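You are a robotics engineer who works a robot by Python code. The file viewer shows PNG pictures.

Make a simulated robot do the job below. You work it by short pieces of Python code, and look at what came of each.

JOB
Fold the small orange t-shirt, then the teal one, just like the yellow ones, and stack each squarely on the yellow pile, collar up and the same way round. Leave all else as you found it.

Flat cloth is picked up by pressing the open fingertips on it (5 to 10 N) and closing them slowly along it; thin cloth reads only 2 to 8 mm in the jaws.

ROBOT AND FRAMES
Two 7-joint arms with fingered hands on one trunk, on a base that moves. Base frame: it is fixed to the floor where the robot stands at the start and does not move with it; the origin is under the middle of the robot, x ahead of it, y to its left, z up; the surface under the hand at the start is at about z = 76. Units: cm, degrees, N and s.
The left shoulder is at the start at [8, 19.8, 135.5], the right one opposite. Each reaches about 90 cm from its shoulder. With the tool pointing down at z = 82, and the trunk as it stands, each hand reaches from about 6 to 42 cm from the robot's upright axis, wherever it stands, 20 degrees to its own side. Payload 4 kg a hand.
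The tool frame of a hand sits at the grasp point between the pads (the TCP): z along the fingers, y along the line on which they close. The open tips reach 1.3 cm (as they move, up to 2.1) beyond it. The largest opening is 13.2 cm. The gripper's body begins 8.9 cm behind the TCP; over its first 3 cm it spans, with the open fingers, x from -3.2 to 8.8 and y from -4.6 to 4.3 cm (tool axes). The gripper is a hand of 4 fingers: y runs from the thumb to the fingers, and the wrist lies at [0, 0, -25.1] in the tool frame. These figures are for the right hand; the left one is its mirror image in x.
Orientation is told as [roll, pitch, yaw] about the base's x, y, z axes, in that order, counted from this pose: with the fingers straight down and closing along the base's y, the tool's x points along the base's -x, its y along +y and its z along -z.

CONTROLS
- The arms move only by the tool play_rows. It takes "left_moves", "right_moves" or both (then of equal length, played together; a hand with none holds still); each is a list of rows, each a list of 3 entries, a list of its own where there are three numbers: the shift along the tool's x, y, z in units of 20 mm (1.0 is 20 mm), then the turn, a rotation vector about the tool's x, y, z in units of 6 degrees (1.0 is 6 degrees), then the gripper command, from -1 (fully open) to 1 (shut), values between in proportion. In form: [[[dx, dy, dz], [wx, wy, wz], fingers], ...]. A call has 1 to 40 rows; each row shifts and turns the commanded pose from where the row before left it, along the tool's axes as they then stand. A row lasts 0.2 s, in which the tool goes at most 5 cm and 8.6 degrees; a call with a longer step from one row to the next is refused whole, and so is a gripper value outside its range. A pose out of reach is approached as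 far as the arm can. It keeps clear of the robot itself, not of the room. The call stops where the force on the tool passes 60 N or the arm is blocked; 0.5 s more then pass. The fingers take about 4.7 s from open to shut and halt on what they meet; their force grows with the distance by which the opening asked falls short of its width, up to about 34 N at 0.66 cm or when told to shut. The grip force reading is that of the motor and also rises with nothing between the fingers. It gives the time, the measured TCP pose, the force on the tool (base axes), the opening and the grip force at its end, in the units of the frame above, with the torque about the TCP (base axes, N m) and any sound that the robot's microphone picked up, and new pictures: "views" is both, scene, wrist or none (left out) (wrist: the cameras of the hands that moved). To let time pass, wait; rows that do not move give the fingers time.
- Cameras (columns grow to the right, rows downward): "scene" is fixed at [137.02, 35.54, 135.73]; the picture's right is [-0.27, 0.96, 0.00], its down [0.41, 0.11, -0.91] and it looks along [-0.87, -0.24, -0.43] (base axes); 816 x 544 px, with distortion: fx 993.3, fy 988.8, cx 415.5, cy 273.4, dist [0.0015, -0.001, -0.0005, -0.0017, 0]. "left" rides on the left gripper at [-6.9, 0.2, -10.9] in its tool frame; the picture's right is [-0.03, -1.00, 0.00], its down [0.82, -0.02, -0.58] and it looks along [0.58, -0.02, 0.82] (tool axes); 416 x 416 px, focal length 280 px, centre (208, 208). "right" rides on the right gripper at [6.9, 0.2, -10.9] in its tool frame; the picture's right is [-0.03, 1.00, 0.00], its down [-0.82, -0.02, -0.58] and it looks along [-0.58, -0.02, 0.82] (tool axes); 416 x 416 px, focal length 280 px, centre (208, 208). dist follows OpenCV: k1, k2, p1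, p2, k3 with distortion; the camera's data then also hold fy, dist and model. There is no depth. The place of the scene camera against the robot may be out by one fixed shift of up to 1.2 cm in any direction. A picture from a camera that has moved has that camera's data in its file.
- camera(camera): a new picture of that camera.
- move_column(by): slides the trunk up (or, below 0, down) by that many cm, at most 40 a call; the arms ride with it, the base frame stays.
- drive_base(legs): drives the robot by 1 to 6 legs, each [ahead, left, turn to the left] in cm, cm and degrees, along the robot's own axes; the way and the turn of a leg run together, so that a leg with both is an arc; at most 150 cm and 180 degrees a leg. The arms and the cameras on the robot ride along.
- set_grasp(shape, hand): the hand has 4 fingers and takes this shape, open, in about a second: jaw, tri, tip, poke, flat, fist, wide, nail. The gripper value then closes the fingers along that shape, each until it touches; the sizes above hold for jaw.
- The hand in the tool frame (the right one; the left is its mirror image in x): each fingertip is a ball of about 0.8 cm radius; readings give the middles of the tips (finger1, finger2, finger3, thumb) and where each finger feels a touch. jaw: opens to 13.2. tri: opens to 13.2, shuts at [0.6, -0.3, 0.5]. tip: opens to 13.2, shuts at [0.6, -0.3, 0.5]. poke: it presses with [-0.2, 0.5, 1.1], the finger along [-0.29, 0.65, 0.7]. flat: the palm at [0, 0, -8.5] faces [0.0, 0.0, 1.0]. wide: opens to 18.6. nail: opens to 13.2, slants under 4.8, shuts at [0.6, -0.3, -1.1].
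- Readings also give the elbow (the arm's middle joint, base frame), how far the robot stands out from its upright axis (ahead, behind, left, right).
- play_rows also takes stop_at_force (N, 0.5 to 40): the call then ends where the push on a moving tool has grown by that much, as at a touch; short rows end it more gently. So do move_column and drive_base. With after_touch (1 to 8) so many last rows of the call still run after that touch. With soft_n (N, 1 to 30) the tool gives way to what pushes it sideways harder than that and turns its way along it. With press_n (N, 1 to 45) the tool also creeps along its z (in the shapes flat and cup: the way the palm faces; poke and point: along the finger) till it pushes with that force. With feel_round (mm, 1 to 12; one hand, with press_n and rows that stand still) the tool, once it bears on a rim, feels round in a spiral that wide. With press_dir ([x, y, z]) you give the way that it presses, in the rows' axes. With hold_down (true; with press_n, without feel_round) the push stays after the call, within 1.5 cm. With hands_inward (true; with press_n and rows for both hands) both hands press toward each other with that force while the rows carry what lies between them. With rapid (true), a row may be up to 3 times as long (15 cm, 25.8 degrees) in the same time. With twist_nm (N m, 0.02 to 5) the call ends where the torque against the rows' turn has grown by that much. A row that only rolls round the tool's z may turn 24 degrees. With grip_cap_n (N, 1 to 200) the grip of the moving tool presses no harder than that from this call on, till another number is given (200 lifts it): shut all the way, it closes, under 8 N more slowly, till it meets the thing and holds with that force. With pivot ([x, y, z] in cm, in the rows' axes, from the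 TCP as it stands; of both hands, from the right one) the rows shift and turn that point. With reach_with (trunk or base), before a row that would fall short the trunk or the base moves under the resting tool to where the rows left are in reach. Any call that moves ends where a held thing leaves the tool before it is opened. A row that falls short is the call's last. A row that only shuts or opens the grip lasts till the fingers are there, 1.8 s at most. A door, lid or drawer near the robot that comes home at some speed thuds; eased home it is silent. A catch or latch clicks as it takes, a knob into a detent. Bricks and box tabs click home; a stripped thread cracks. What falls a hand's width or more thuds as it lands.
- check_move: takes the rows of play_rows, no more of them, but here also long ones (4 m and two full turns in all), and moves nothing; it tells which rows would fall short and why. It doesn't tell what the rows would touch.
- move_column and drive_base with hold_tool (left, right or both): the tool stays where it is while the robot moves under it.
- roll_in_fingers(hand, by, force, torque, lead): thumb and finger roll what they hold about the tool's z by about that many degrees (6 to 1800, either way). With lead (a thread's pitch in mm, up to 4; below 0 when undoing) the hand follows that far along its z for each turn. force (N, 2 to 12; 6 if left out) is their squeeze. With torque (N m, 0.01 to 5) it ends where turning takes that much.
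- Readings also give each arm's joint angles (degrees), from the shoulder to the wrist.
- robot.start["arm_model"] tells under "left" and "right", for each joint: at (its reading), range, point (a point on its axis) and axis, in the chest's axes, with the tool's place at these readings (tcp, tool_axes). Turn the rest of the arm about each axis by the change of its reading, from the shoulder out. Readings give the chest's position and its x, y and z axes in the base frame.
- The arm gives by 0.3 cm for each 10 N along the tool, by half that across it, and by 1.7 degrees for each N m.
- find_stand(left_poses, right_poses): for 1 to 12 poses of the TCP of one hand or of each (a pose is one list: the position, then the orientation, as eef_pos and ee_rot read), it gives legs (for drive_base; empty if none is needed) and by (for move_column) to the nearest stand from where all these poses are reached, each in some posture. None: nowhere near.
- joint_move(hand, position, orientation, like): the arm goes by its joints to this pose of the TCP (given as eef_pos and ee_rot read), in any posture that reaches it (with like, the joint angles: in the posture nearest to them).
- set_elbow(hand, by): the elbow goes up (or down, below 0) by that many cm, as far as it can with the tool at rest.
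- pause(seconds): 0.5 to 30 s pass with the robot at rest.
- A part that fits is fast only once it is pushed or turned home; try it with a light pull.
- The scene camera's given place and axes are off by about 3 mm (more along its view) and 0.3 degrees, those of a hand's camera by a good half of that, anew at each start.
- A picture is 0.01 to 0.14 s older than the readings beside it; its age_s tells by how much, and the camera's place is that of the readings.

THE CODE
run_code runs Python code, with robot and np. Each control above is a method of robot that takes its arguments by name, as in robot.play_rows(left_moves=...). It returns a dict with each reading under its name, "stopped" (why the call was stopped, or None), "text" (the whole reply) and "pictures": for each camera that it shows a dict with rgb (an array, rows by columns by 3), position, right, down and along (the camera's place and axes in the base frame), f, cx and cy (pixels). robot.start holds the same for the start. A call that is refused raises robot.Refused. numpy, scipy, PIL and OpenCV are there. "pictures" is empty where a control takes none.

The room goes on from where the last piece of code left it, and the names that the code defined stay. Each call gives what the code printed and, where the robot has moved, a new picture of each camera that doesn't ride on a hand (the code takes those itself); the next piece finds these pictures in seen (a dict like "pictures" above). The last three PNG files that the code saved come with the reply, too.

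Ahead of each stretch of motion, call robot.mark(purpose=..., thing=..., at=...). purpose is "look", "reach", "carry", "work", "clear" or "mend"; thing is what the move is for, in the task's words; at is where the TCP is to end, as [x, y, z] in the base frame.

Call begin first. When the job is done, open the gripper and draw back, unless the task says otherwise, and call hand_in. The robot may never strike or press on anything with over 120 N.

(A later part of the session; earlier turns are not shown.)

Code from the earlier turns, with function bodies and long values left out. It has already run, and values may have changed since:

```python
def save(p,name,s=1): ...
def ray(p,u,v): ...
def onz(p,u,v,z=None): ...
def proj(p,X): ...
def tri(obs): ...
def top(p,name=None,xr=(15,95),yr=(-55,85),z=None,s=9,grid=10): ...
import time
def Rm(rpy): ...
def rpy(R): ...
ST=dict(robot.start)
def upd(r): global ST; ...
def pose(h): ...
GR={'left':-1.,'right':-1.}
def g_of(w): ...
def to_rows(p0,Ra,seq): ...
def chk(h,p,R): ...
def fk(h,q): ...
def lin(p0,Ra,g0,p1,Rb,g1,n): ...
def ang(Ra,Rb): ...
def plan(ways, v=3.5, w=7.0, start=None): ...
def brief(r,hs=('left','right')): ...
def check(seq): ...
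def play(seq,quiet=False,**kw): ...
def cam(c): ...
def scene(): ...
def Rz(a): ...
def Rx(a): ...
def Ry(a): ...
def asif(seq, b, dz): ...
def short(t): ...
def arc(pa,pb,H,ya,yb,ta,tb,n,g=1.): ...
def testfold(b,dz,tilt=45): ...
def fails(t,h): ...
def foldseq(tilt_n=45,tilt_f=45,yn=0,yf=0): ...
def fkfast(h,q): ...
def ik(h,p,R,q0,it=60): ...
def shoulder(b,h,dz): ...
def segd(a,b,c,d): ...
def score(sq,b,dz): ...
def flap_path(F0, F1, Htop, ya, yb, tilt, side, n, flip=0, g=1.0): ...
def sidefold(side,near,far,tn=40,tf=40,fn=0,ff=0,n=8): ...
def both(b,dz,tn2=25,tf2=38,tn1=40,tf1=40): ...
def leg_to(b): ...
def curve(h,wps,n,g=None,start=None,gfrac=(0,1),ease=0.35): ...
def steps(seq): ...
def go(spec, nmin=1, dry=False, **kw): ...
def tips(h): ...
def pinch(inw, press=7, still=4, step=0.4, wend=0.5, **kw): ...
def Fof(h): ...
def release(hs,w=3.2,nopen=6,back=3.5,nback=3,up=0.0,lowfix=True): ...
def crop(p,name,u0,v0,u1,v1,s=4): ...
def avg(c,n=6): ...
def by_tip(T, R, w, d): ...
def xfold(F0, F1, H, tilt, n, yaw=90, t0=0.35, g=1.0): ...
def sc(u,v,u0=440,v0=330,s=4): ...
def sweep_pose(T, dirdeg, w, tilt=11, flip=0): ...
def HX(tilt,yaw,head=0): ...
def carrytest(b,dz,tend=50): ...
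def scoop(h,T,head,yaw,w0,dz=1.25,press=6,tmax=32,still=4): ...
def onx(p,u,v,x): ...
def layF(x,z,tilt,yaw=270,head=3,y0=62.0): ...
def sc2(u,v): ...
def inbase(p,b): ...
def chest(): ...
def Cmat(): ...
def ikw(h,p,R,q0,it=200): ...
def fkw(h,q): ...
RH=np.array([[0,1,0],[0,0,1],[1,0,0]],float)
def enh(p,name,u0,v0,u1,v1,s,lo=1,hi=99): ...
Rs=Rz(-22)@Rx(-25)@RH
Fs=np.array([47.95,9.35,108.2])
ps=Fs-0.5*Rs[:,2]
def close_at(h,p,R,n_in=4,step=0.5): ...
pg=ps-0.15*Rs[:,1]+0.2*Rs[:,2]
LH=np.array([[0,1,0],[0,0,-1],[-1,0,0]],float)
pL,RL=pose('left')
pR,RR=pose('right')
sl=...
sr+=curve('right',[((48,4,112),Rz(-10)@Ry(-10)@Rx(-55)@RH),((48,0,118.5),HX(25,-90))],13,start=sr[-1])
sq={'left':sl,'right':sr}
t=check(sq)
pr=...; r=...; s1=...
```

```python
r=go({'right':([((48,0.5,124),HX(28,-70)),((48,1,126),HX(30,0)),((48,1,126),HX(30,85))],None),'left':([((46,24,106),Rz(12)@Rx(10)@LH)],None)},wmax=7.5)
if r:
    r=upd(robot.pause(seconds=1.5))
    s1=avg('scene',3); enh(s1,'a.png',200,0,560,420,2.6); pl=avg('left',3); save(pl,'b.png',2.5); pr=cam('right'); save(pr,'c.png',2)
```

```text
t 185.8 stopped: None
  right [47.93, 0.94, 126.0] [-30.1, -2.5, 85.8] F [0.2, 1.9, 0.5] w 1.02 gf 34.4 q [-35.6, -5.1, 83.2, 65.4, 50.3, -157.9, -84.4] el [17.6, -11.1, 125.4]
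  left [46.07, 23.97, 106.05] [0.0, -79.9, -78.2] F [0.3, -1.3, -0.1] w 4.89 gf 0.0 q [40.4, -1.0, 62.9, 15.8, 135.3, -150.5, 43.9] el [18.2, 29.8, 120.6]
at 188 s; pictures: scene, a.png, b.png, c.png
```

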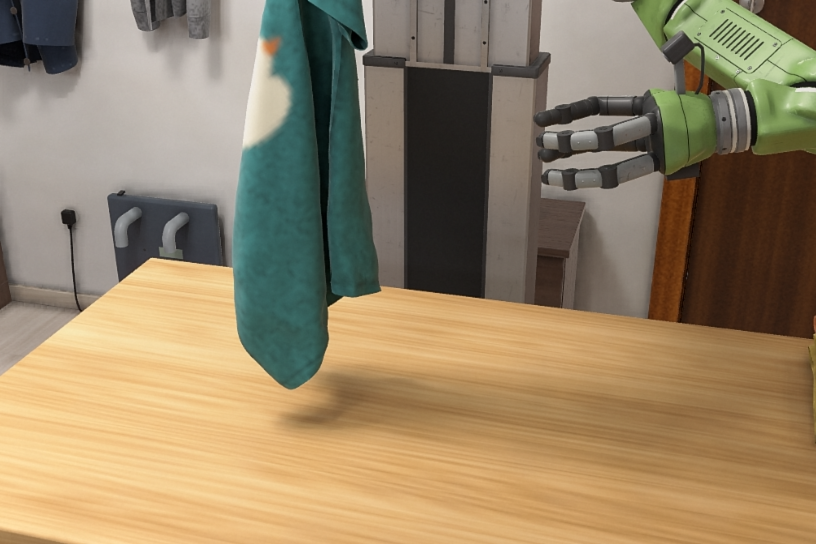

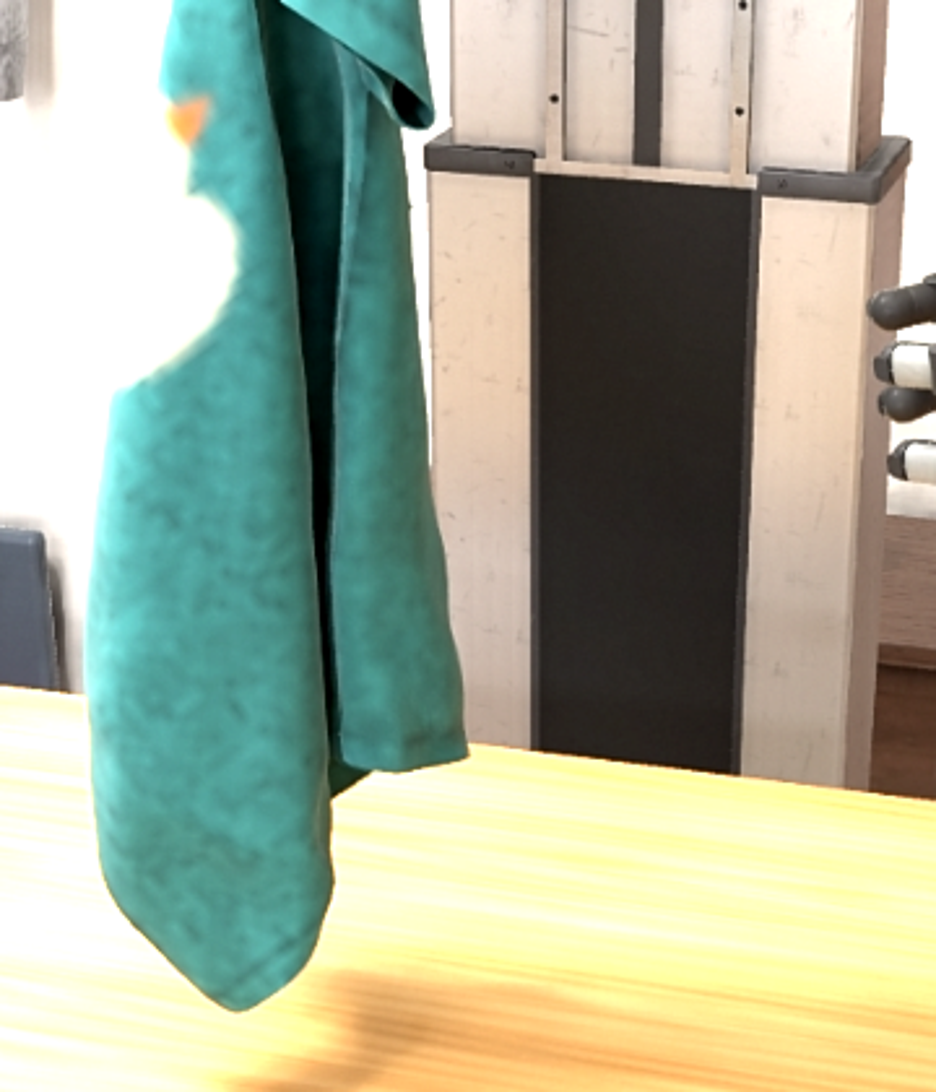

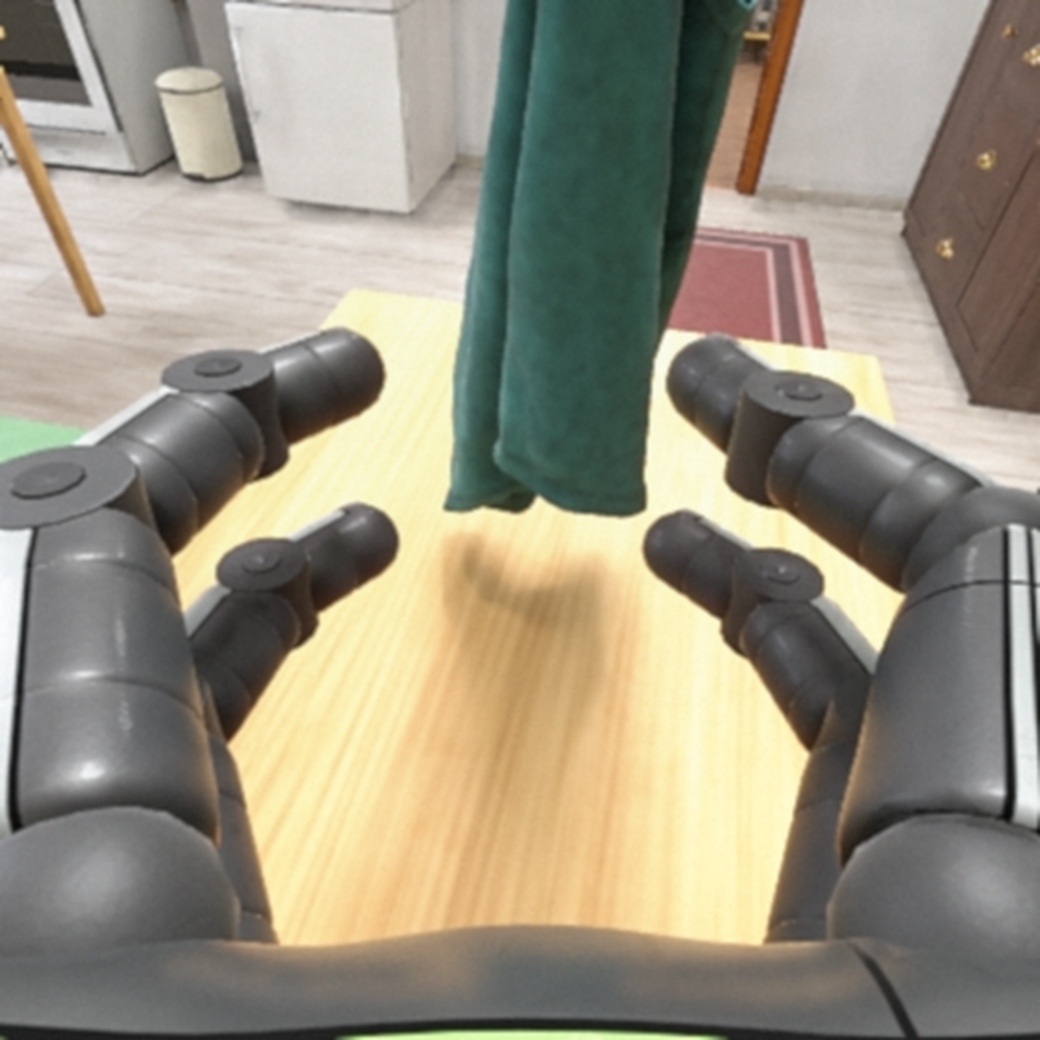

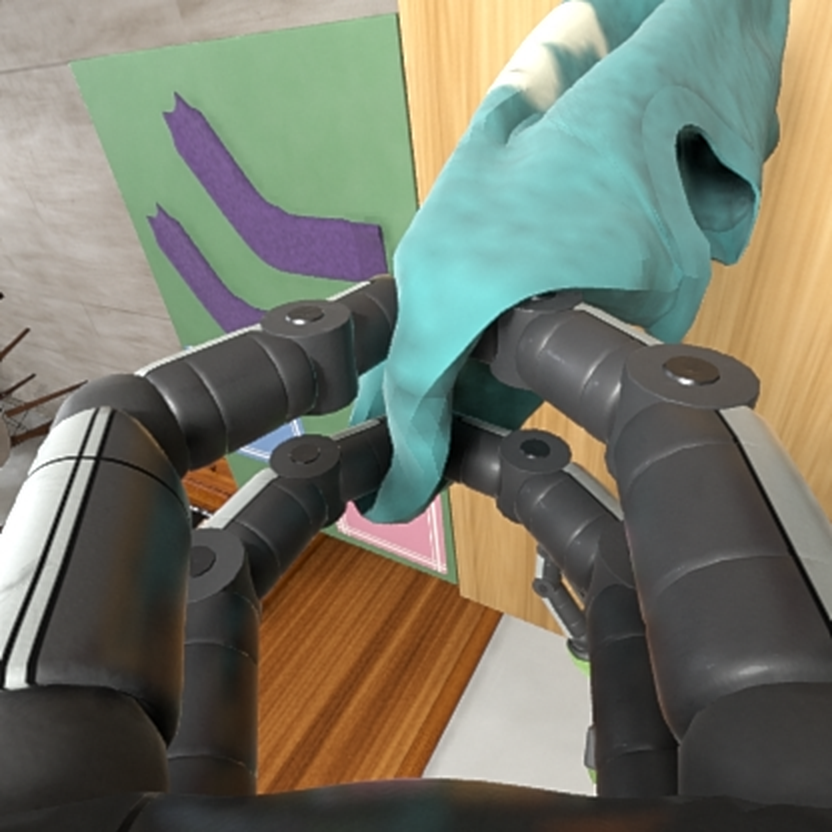

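```python
robot.mark(purpose='reach',thing='teal t-shirt, other shoulder',at=[52,0,101])
r=go({'right':([((57,3,126),HX(30,90))],None),'left':([((41,12,107),Rz(42)@Rx(8)@LH)],None)},nmin=14)
if r:
    r=upd(robot.pause(seconds=1.5))
    s1=avg('scene',3); enh(s1,'a.png',200,0,560,450,2.4); pl=avg('left',4); enh(pl,'b.png',0,0,416,416,2.5); pr=avg('right',3); save(pr,'c.png',2)
```

```text
t 191.4 stopped: stopped in row 10 (right hand): the arm was blocked; the commanded pose is now the measured one
  right [53.45, 2.21, 125.9] [-30.1, -0.9, 88.4] F [0.1, 0.6, 2.2] w 1.02 gf 33.7 q [-32.9, 8.8, 72.9, 58.1, 43.4, -147.7, -96.8] el [21.4, -9.6, 126.7]
  left [43.01, 16.7, 106.59] [1.6, -80.7, -60.9] F [-1.8, -0.9, -0.7] w 4.89 gf 0.0 q [38.2, -42.6, 75.1, 51.5, 119.1, -116.6, 31.6] el [6.1, 20.0, 117.6]
at 194 s; hardest press of base, trunk or arm so far: 59 N; pictures: scene, a.png, b.png, c.png
```

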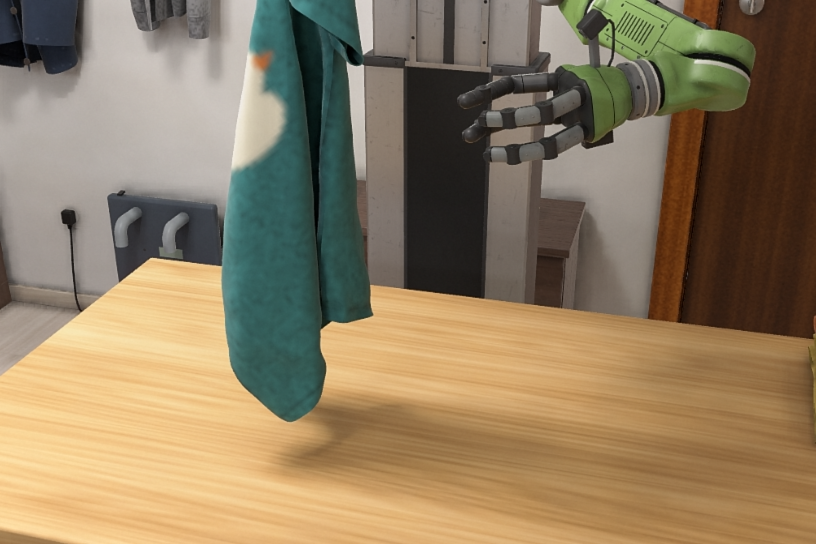

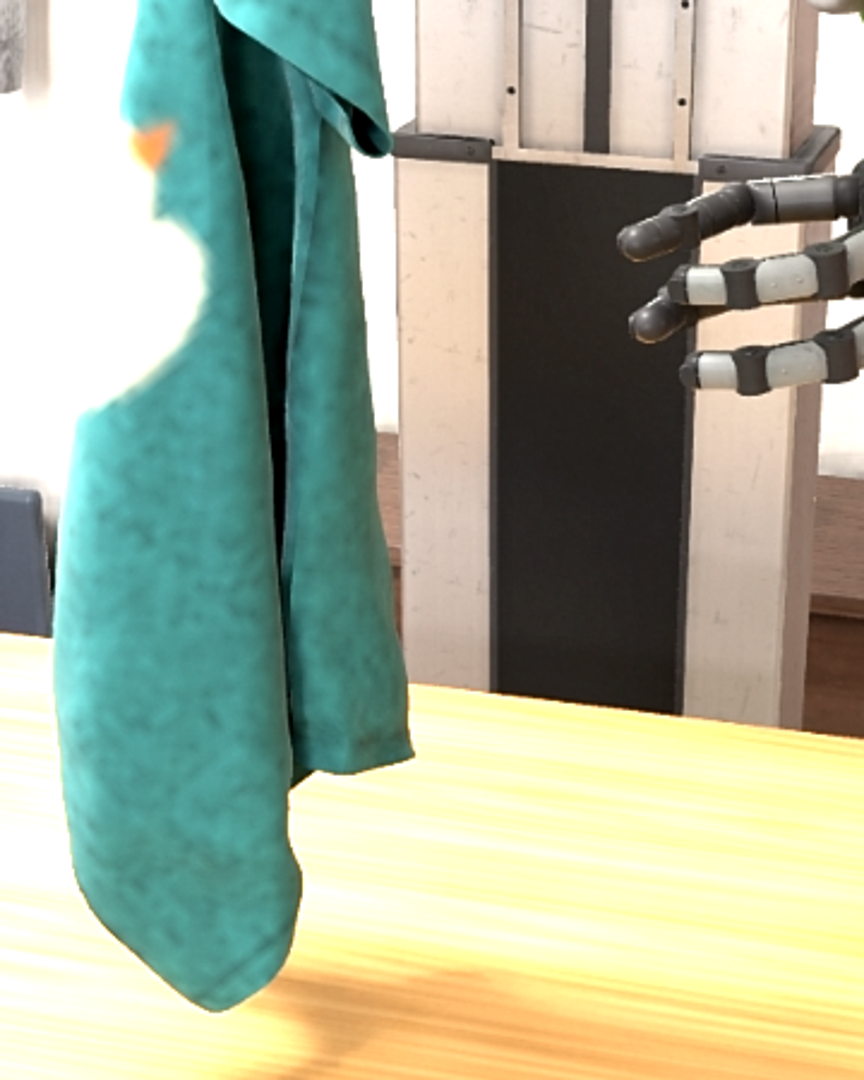

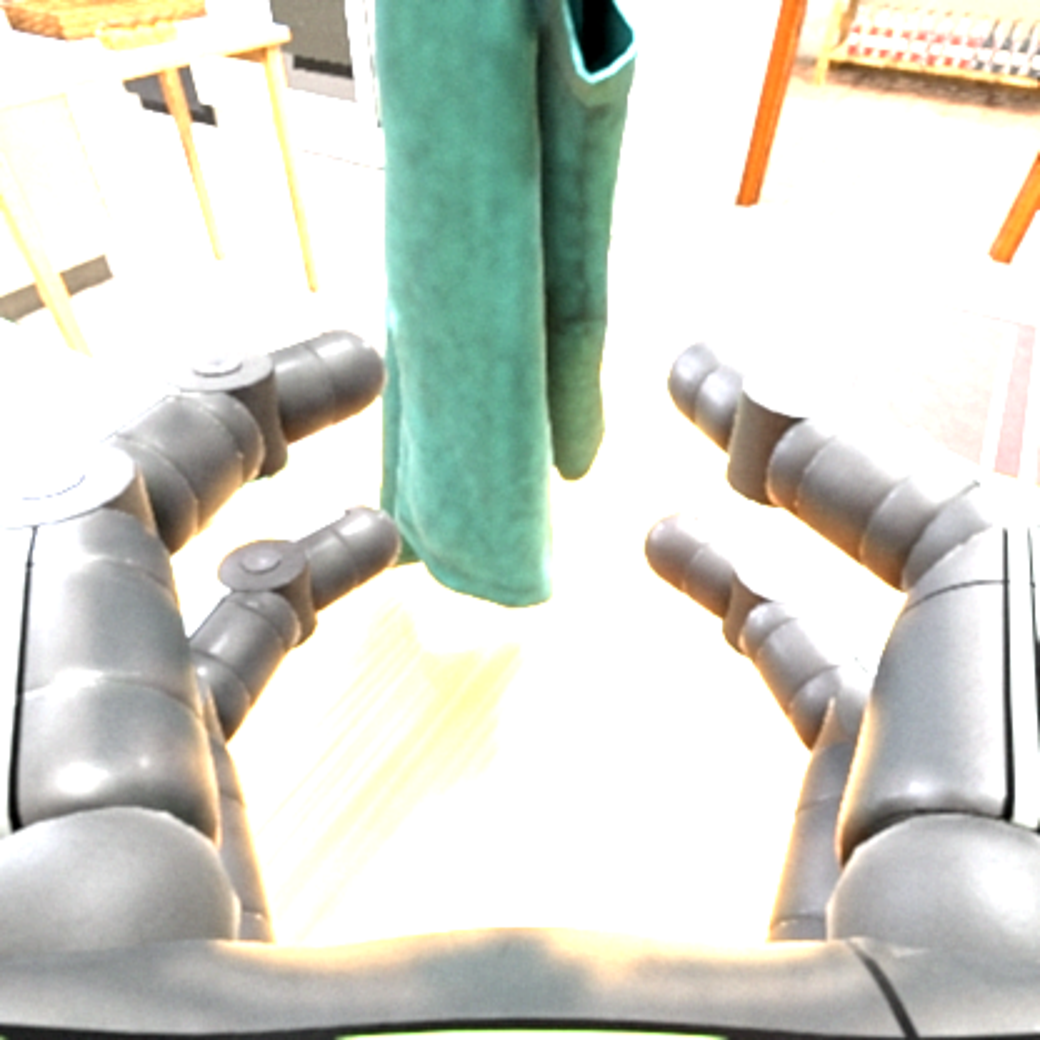

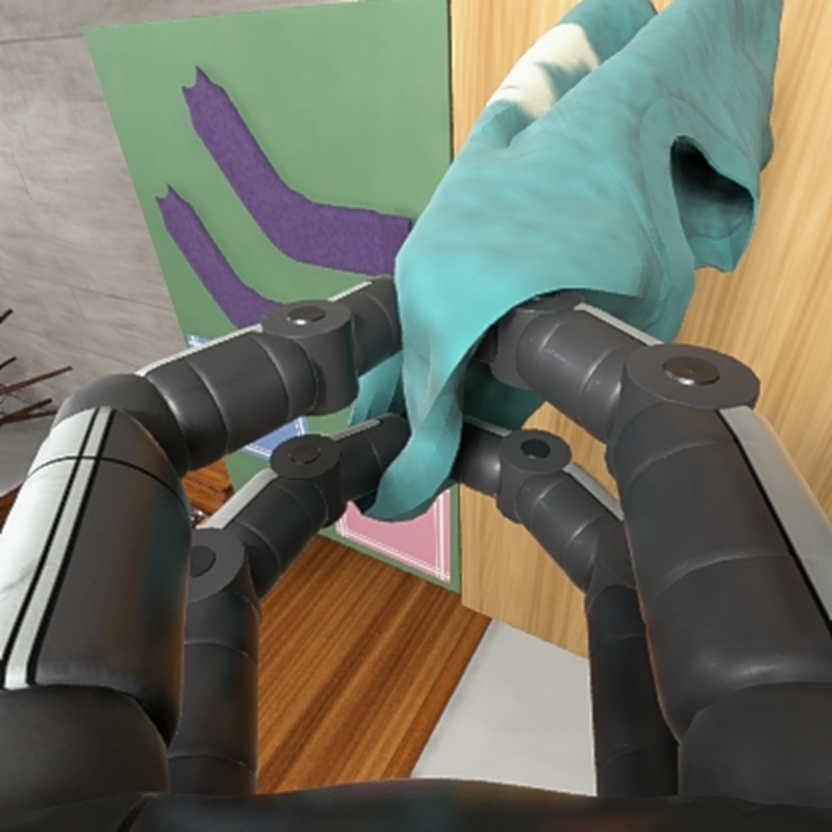

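```python
print(ST['text'])
print('right links',fkw('right',ST['right_joint angles'])[2].round(0).tolist())
print('left links',fkw('left',ST['left_joint angles'])[2].round(0).tolist())
X,e=tri([(pl,235,32),(pr,366,135)]); print('neck tip',X.round(1),e)
o,d=ray(pl,232,129)
for t in range(24,36,2): Q=o+d*t; print(t,Q.round(1),np.linalg.norm(Q-X).round(1),proj(pr,Q).round(0),proj(s1,Q).round(0))
enh(pl,'a.png',180,0,290,200,5.5,1,99.9); enh(pr,'b.png',280,0,416,180,5.5)
PLa=pl
```

```text
t: 193.4
left_eef_pos: [42.93, 16.64, 106.62]
left_ee_rot: [1.9, -80.7, -61.4]
left_wrist_force: [-1.0, -1.0, -0.7]
left_mean force: [-1.38, -1.02, -0.65]
left_wrist_torque: [0.4, 0.38, 0.2]
left_gripper_width: 4.89
left_gripper_force: 0.0
left_shape: jaw
left_fingertips: [[-1.75, 3.39, 0.61], [1.84, 3.21, 0.44], [1.8, -3.3, 0.56], [-1.92, -3.35, 0.66]]
left_joint angles: [38.2, -42.6, 75.1, 51.4, 119.3, -117.0, 31.8]
left_elbow: [6.1, 20.0, 117.6]
right_eef_pos: [53.41, 2.2, 125.93]
right_ee_rot: [-30.1, -0.9, 88.4]
right_wrist_force: [0.1, 0.4, 2.2]
right_mean force: [0.09, 0.57, 2.28]
right_wrist_torque: [-0.36, 0.22, -0.33]
right_gripper_width: 1.02
right_gripper_force: 33.9
right_shape: jaw
right_fingertips: [[1.77, 0.38, 0.17], [-1.72, 0.72, 0.34], [-1.83, -0.71, 0.22], [1.73, -0.74, 0.07]]
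right_joint angles: [-32.9, 8.8, 73.0, 58.1, 43.4, -147.8, -96.8]
right_elbow: [21.4, -9.6, 126.7]
the left upper arm leant on something, up to 54 N
trunk travel left (down, up): [-83.1, 0.9]
robot x, y, heading: [-3.09, -0.32, -1.5]
stands out: [59.0, 28.0, 44.0, 29.0]
chest position: [-2.65, 0.15, 142.15]
chest axes: [[0.9997, -0.0249, -0.0017], [0.0249, 0.9997, -0.0009], [0.0017, 0.0008, 1.0]]
hardest press of base, trunk or arm so far: 59 N
stops so far: 1
right links [[5.0, -20.0, 152.0], [5.0, -20.0, 142.0], [7.0, -19.0, 126.0], [21.0, -10.0, 127.0], [29.0, -5.0, 132.0], [41.0, 2.0, 148.0], [44.0, 2.0, 142.0]]
left links [[6.0, 20.0, 152.0], [6.0, 20.0, 142.0], [-3.0, 13.0, 130.0], [6.0, 20.0, 118.0], [14.0, 26.0, 113.0], [30.0, 38.0, 111.0], [34.0, 32.0, 110.0]]
neck tip [ 48.    4.3 110.1] [0.025680154003777003, 0.025680154003787925]
24 [ 46.9   5.9 103.6] 6.8 [383. 129.] [372. 160.]
26 [ 47.6   4.3 102.6] 7.5 [380. 109.] [355. 170.]
28 [ 48.3   2.7 101.7] 8.6 [377.  89.] [338. 180.]
30 [ 49.1   1.1 100.7] 10.0 [374.  69.] [321. 189.]
32 [49.8 -0.5 99.8] 11.5 [371.  49.] [304. 199.]
34 [50.5 -2.1 98.8] 13.2 [368.  30.] [287. 209.]
at 194 s; hardest press of base, trunk or arm so far: 59 N; pictures: a.png, b.png
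```

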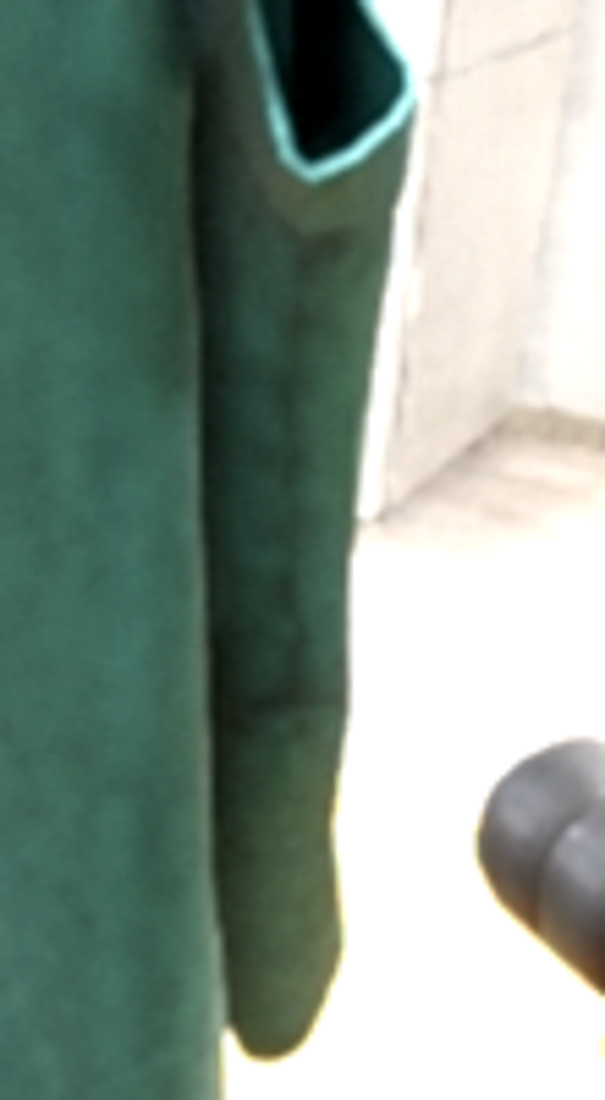

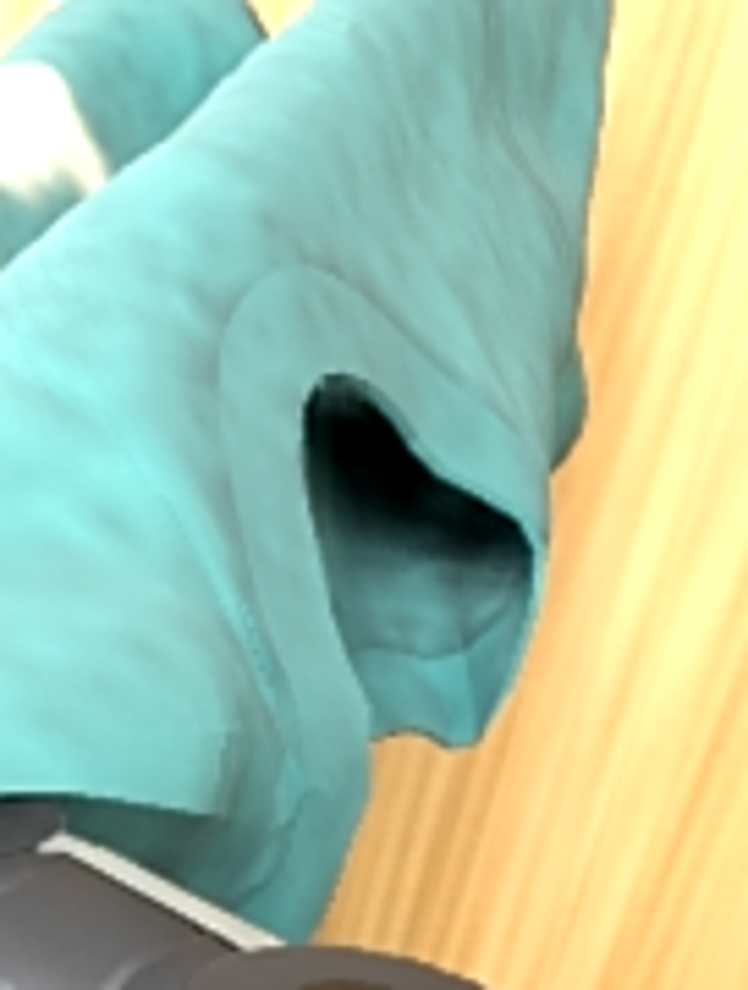

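```python
robot.mark(purpose='mend',thing='left upper arm clear of the column',at=[54,14,105])
_old_brief=brief
def brief(r,hs=('left','right')):
    _old_brief(r,hs)
    for l in r.get('text','').split('\n'):
        if any(k in l for k in ('leant','heard','sound','bump','thud','left the')): print('  !!',l)
pR,RR=pose('right')
r=go({'right':([((64.5,2,125.5),None)],None),'left':([((50,16.2,106),None),((54,13.5,104.5),Rz(36)@Rx(8)@LH)],None)},nmin=10)
r=upd(robot.pause(seconds=1.5)); brief(r)
print('left links',fkw('left',ST['left_joint angles'])[2].round(0).tolist())
s1=avg('scene',3); pl=avg('left',4); enh(pl,'a.png',100,0,340,260,4,1,99.9); pr=avg('right',3); save(pr,'b.png',2)
```

```text
t 196.7 stopped: None
  right [64.53, 2.06, 125.55] [-30.2, -1.0, 88.4] F [-1.6, 0.3, 0.0] w 1.02 gf 34.3 q [-26.4, 33.7, 50.5, 46.9, 33.9, -129.1, -112.6] el [28.5, -8.8, 130.1]
  left [54.03, 13.55, 104.44] [-1.7, -82.1, -52.1] F [-1.7, -0.4, -0.5] w 4.89 gf 0.1 q [24.1, -23.9, 63.2, 42.4, 110.6, -90.1, 20.0] el [11.7, 22.1, 116.1]
  !! the left upper arm leant on something, up to 52 N
t 198.6 stopped: None
  left [54.02, 13.56, 104.44] [-1.7, -82.1, -52.1] F [-1.5, -0.3, -0.4] w 4.89 gf 0.0 q [24.1, -23.9, 63.1, 42.4, 110.6, -90.1, 20.0] el [11.7, 22.1, 116.1]
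  right [64.52, 2.06, 125.56] [-30.2, -1.0, 88.4] F [-1.5, 0.4, 0.2] w 1.02 gf 34.4 q [-26.4, 33.7, 50.5, 46.9, 33.9, -129.1, -112.6] el [28.5, -8.8, 130.1]
left links [[6.0, 20.0, 152.0], [6.0, 20.0, 142.0], [-1.0, 17.0, 127.0], [12.0, 22.0, 116.0], [20.0, 26.0, 111.0], [39.0, 34.0, 108.0], [43.0, 28.0, 107.0]]
at 199 s; hardest press of base, trunk or arm so far: 59 N; pictures: scene, a.png, b.png
```

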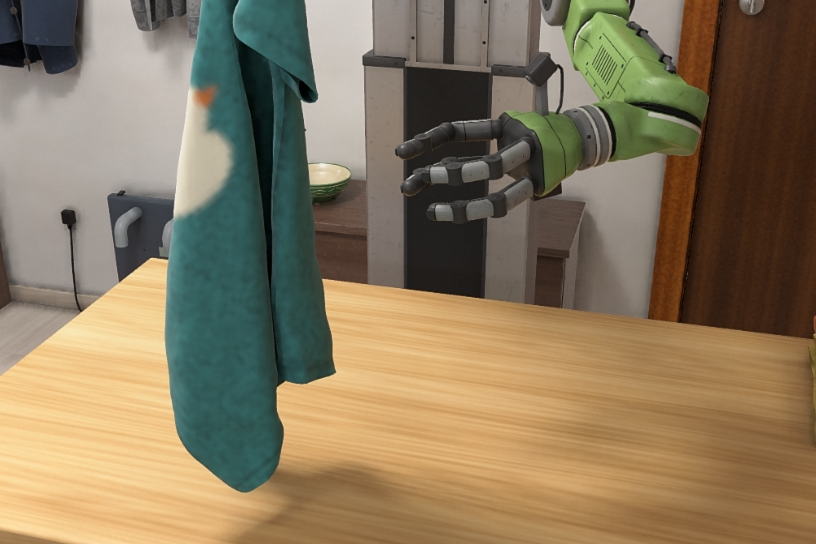

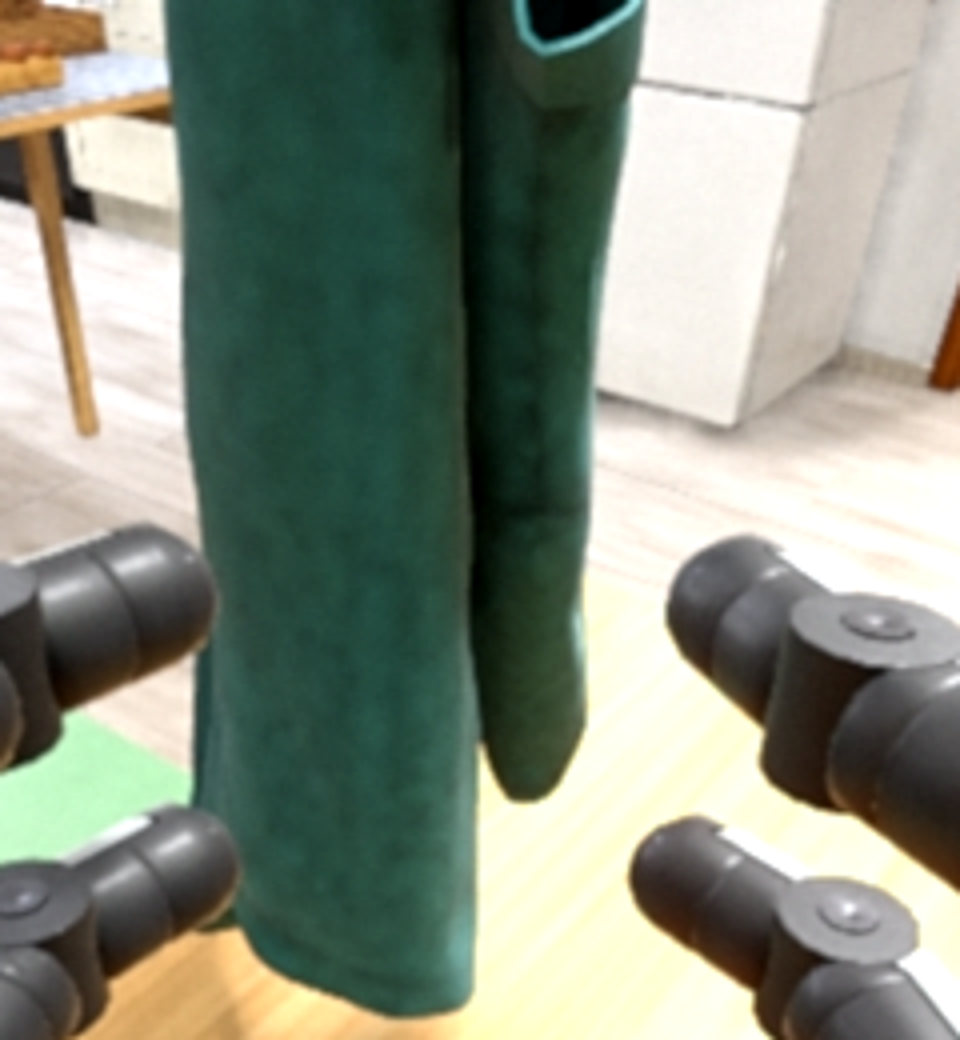

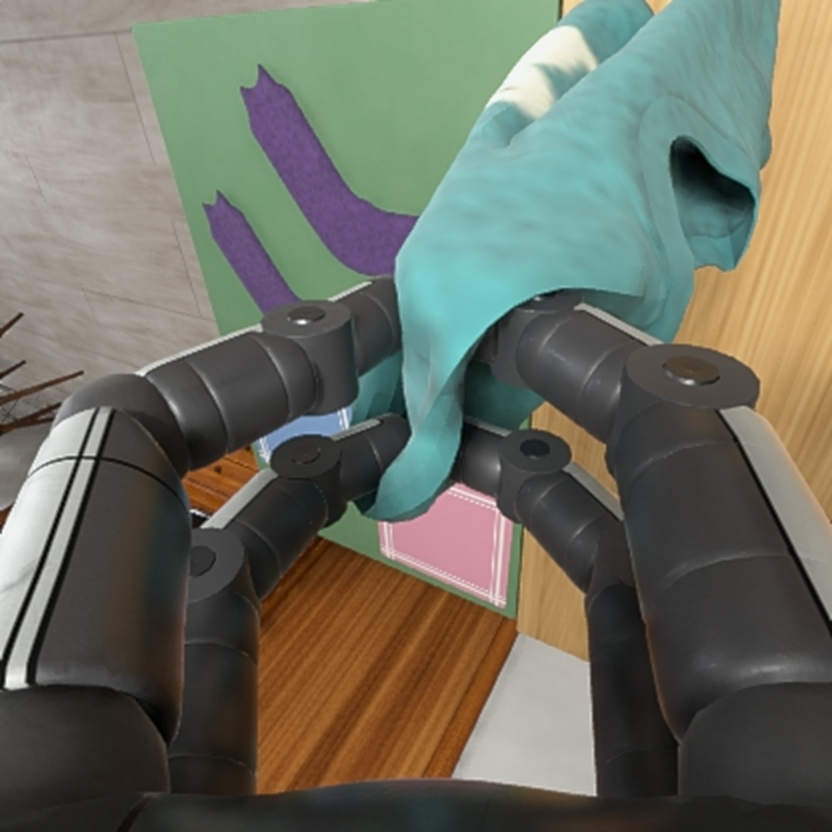

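```python
def shifted(p,d): q=dict(p); q['position']=np.array(p['position'])+d; return q
PLs=shifted(PLa,np.array([11.11,-0.14,-0.37]))
print('junction',tri([(PLs,233,128.5),(pl,234,128)]))
print('neck tip',tri([(PLs,236.5,32),(pl,236,13)]),tri([(pr,366,135),(pl,236,13)]))
print('cuff',tri([(PLs,229,192),(pl,231,200)]))
print('panel hem',tri([(s1,335.5,374),(pl,217,250)]),tri([(s1,335.5,374),(pl,200,254)]),tri([(s1,279,381),(pl,160,228)]))
for n,(u,v) in dict(j=(234,128),jl=(217,128),jr=(246,128),up=(234,80)).items():
    o,d=ray(pl,u,v); print(n,[(o+d*t).round(1).tolist() for t in (20,23,26,28)])
print('scene edge',[onx(s1,u,v,60).round(1).tolist() for u,v in [(303,130),(308,200),(316,260),(326,320)]])
```

```text
junction (array([ 59.80615238,   1.5131829 , 100.82753272]), [0.03458284940389925, 0.03458284940387289])
neck tip (array([ 59.21719431,   3.71320907, 109.62706632]), [0.012175438690916194, 0.012175438690946826]) (array([ 59.06081268,   4.16520447, 109.7263313 ]), [0.11101261448464417, 0.11101261448463146])
cuff (array([61.00245875, -1.65698696, 89.44409954]), [0.003227392135635785, 0.0032273921356616984])
panel hem (array([59.05423   ,  4.81743802, 86.0707984 ]), [1.0090557921301726, 1.009055792130179]) (array([60.26867927,  5.86544794, 86.42138307]), [0.287346207598776, 0.2873462075987763]) (array([66.48984657,  4.37209575, 87.80723391]), [1.586309958189069, 1.586309958189077])
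j [[57.1, 6.2, 103.6], [58.5, 3.8, 102.2], [59.8, 1.5, 100.9], [60.7, -0.0, 100.0]]
jl [[58.1, 6.8, 103.5], [59.6, 4.6, 102.2], [61.0, 2.3, 100.8], [62.0, 0.9, 99.9]]
jr [[56.4, 5.7, 103.7], [57.7, 3.4, 102.3], [58.9, 1.0, 101.0], [59.7, -0.6, 100.1]]
up [[58.0, 5.3, 106.3], [59.4, 2.9, 105.4], [60.9, 0.4, 104.4], [61.9, -1.2, 103.8]]
scene edge [[60.0, 3.9, 110.4], [60.0, 4.1, 103.9], [60.0, 4.5, 98.1], [60.0, 5.3, 91.9]]
at 199 s; hardest press of base, trunk or arm so far: 59 N; pictures: none, as the robot has not moved
```

```python
def Lpose(T,psi,w,pitch=4,z=99.2):
    R=Rz(psi+90)@Rx(pitch)@LH; n=R[:,1]
    F=np.array([T[0],T[1],z])-n*(w/2+0.8); return F-0.5*R[:,2],R
w=3.6
wp=[Lpose((56.6,5.4),-37,w),Lpose((59.3,3.4),-39,w),Lpose((61.3,2.6),-48,w),Lpose((62.6,1.1),-60,w),Lpose((62.95,-0.45),-68,w)]
sq={'left':curve('left',wp[:2],8,g=g_of(w))}
full={'left':sq['left']+curve('left',wp[2:],10,start=sq['left'][-1])}
t=check(full); print(steps(full),short(t))
q=ST['left_joint angles']
for p,R in wp: q,e=ikw('left',p,R,q); print(q.round(0),fkw('left',q)[2][2].round(0))
if 'every row' in t:
    robot.mark(purpose='reach',thing='teal t-shirt, other shoulder',at=wp[-1][0].round(1).tolist())
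    r=play(sq)
    pl=avg('left',3); enh(pl,'a.png',60,0,360,300,3.4,1,99.9); pr=avg('right',2); save(pr,'b.png',2)
```

```text
{'left': (np.float64(2.22), np.float64(3.45), 18)} every row is in reach
[ -0. -31.  53.  51. 118. -43. -12.] [ -3.  20. 128.]
[ -2. -24.  51.  46. 118. -43. -12.] [ -1.  20. 127.]
[  2. -13.  48.  38. 116. -58.  -5.] [  2.  20. 126.]
[  5.   2.  40.  27. 117. -75.  -0.] [  6.  20. 125.]
[  5.  15.  31.  20. 119. -85.   0.] [ 10.  20. 126.]
t 201.3 stopped: None
  left [57.34, 1.76, 99.17] [3.6, -86.2, -42.6] F [-2.3, -0.2, -0.7] w 3.51 gf 0.2 q [-2.4, -23.6, 49.4, 47.4, 117.9, -42.8, -12.6] el [9.4, 19.3, 113.2]
at 202 s; hardest press of base, trunk or arm so far: 59 N; pictures: scene, a.png, b.png
```

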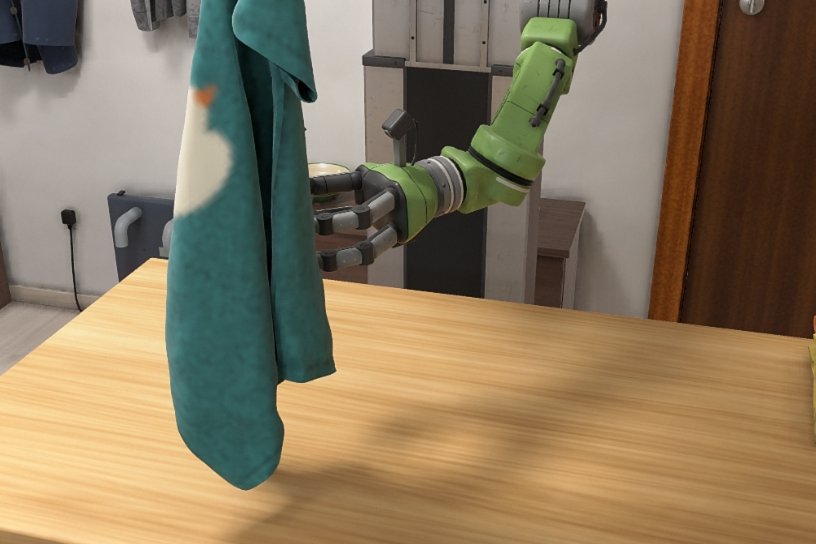

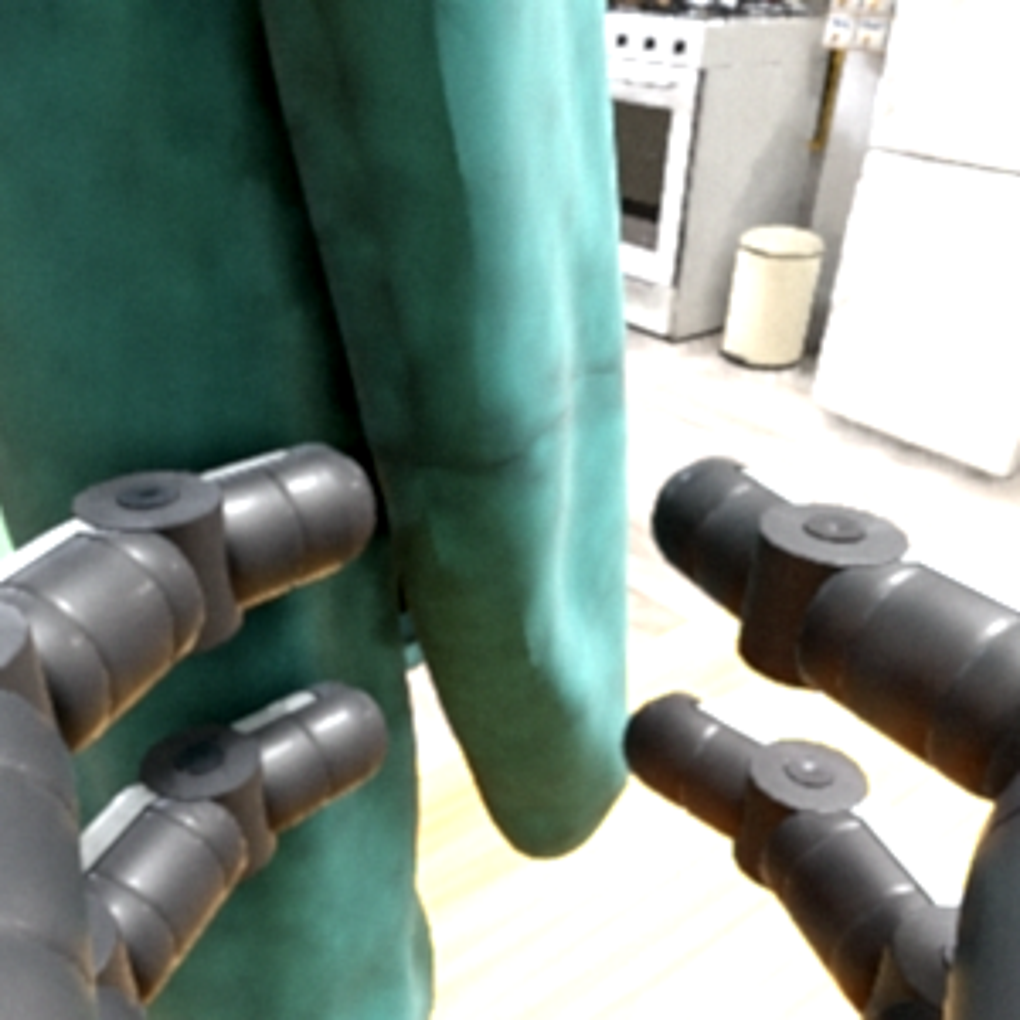

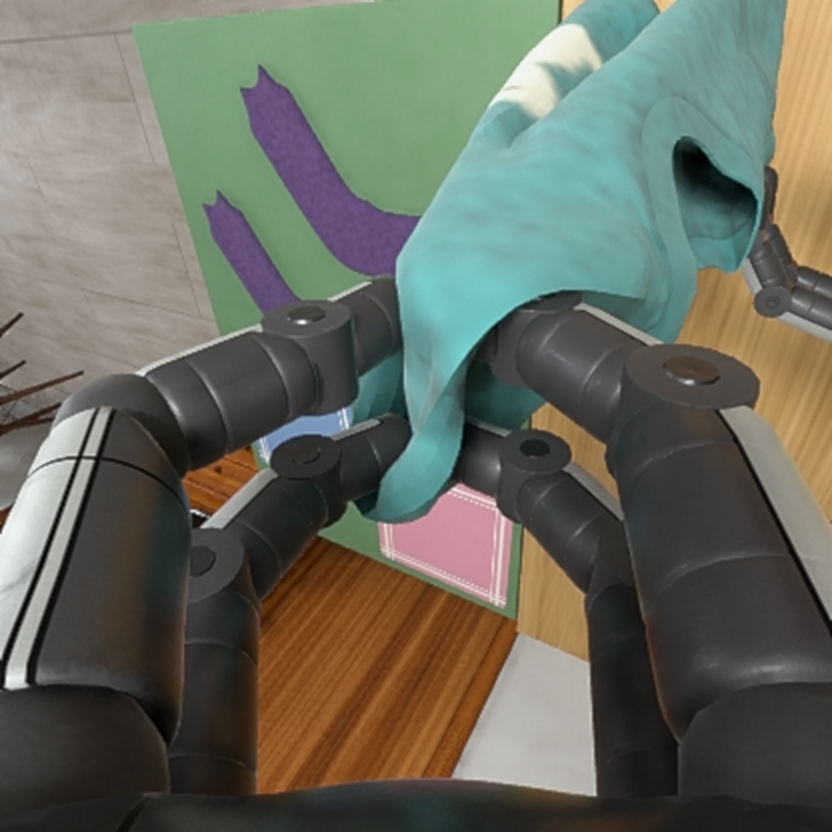

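```python
print(proj(pl,[59.8,1.5,100.8]).round(0), tri([(PLs,233,128.5),(pl,178,135.5)]))
print(tips('left').round(1))
r=play({'left':curve('left',wp[2:],10)})
pl=avg('left',3); enh(pl,'a.png',60,0,360,300,3.4,1,99.9); pr=avg('right',2); save(pr,'b.png',2)
```

```text
[179. 137.] (array([ 59.804762  ,   1.53986663, 100.85831241]), [0.04834606185212095, 0.048346061852127295])
[[ 59.5   3.3 101. ]
 [ 59.3   3.6  97.3]
 [ 56.   -0.5  97.3]
 [ 56.2  -0.6 101. ]]
t 204.1 stopped: None
  left [60.28, -0.96, 99.23] [-3.0, -86.0, -64.9] F [-1.2, -1.3, -0.2] w 3.51 gf 0.1 q [4.8, 13.8, 31.4, 21.4, 118.3, -84.5, 1.1] el [24.0, 20.7, 116.6]
at 205 s; hardest press of base, trunk or arm so far: 59 N; pictures: scene, a.png, b.png
```

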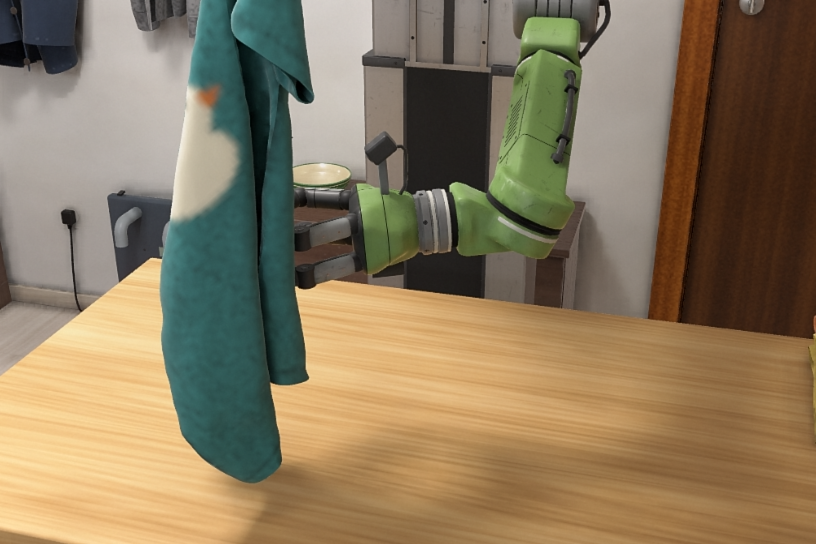

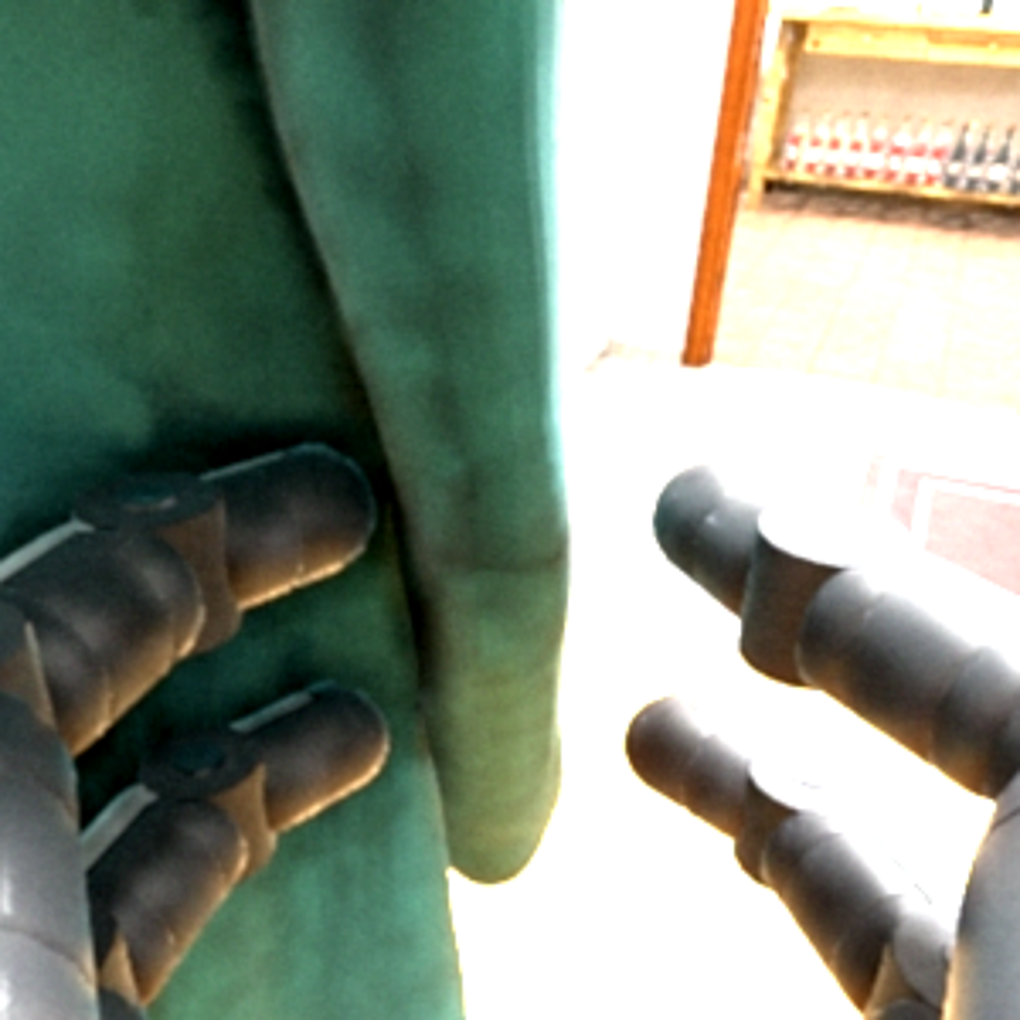

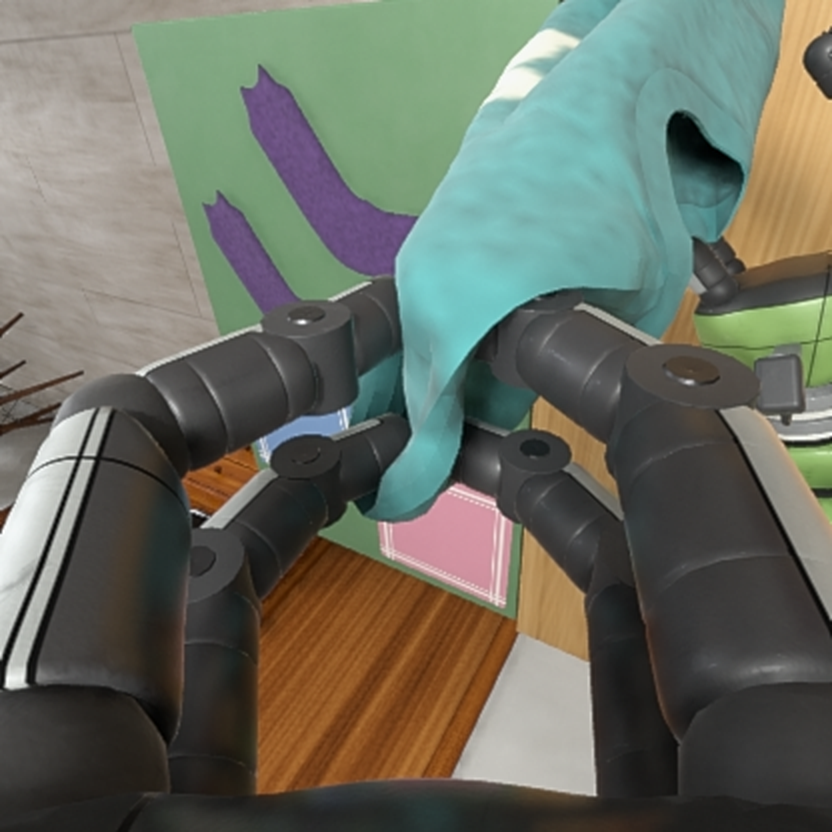

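```python
p,R=pose('left')
r=play({'left':close_at('left',p+1.9*R[:,2]+0.2*R[:,1],R,3,0.6)})
print(r['left_fingertips'])
pl=avg('left',2); enh(pl,'a.png',60,0,360,300,3.4,1,99.9)
```

```text
t 208.6 stopped: None
  left [61.19, -2.66, 99.16] [-3.2, -85.9, -64.6] F [-0.8, -0.9, -0.6] w 1.35 gf 34.0 q [2.6, 17.3, 28.3, 20.1, 118.6, -82.0, -0.9] el [25.1, 20.0, 117.0]
[[-1.74, 0.59, 0.18], [1.83, 0.76, 0.24], [1.76, -0.78, 0.25], [-1.96, -0.88, 0.1]]
at 209 s; hardest press of base, trunk or arm so far: 59 N; pictures: scene, a.png
```

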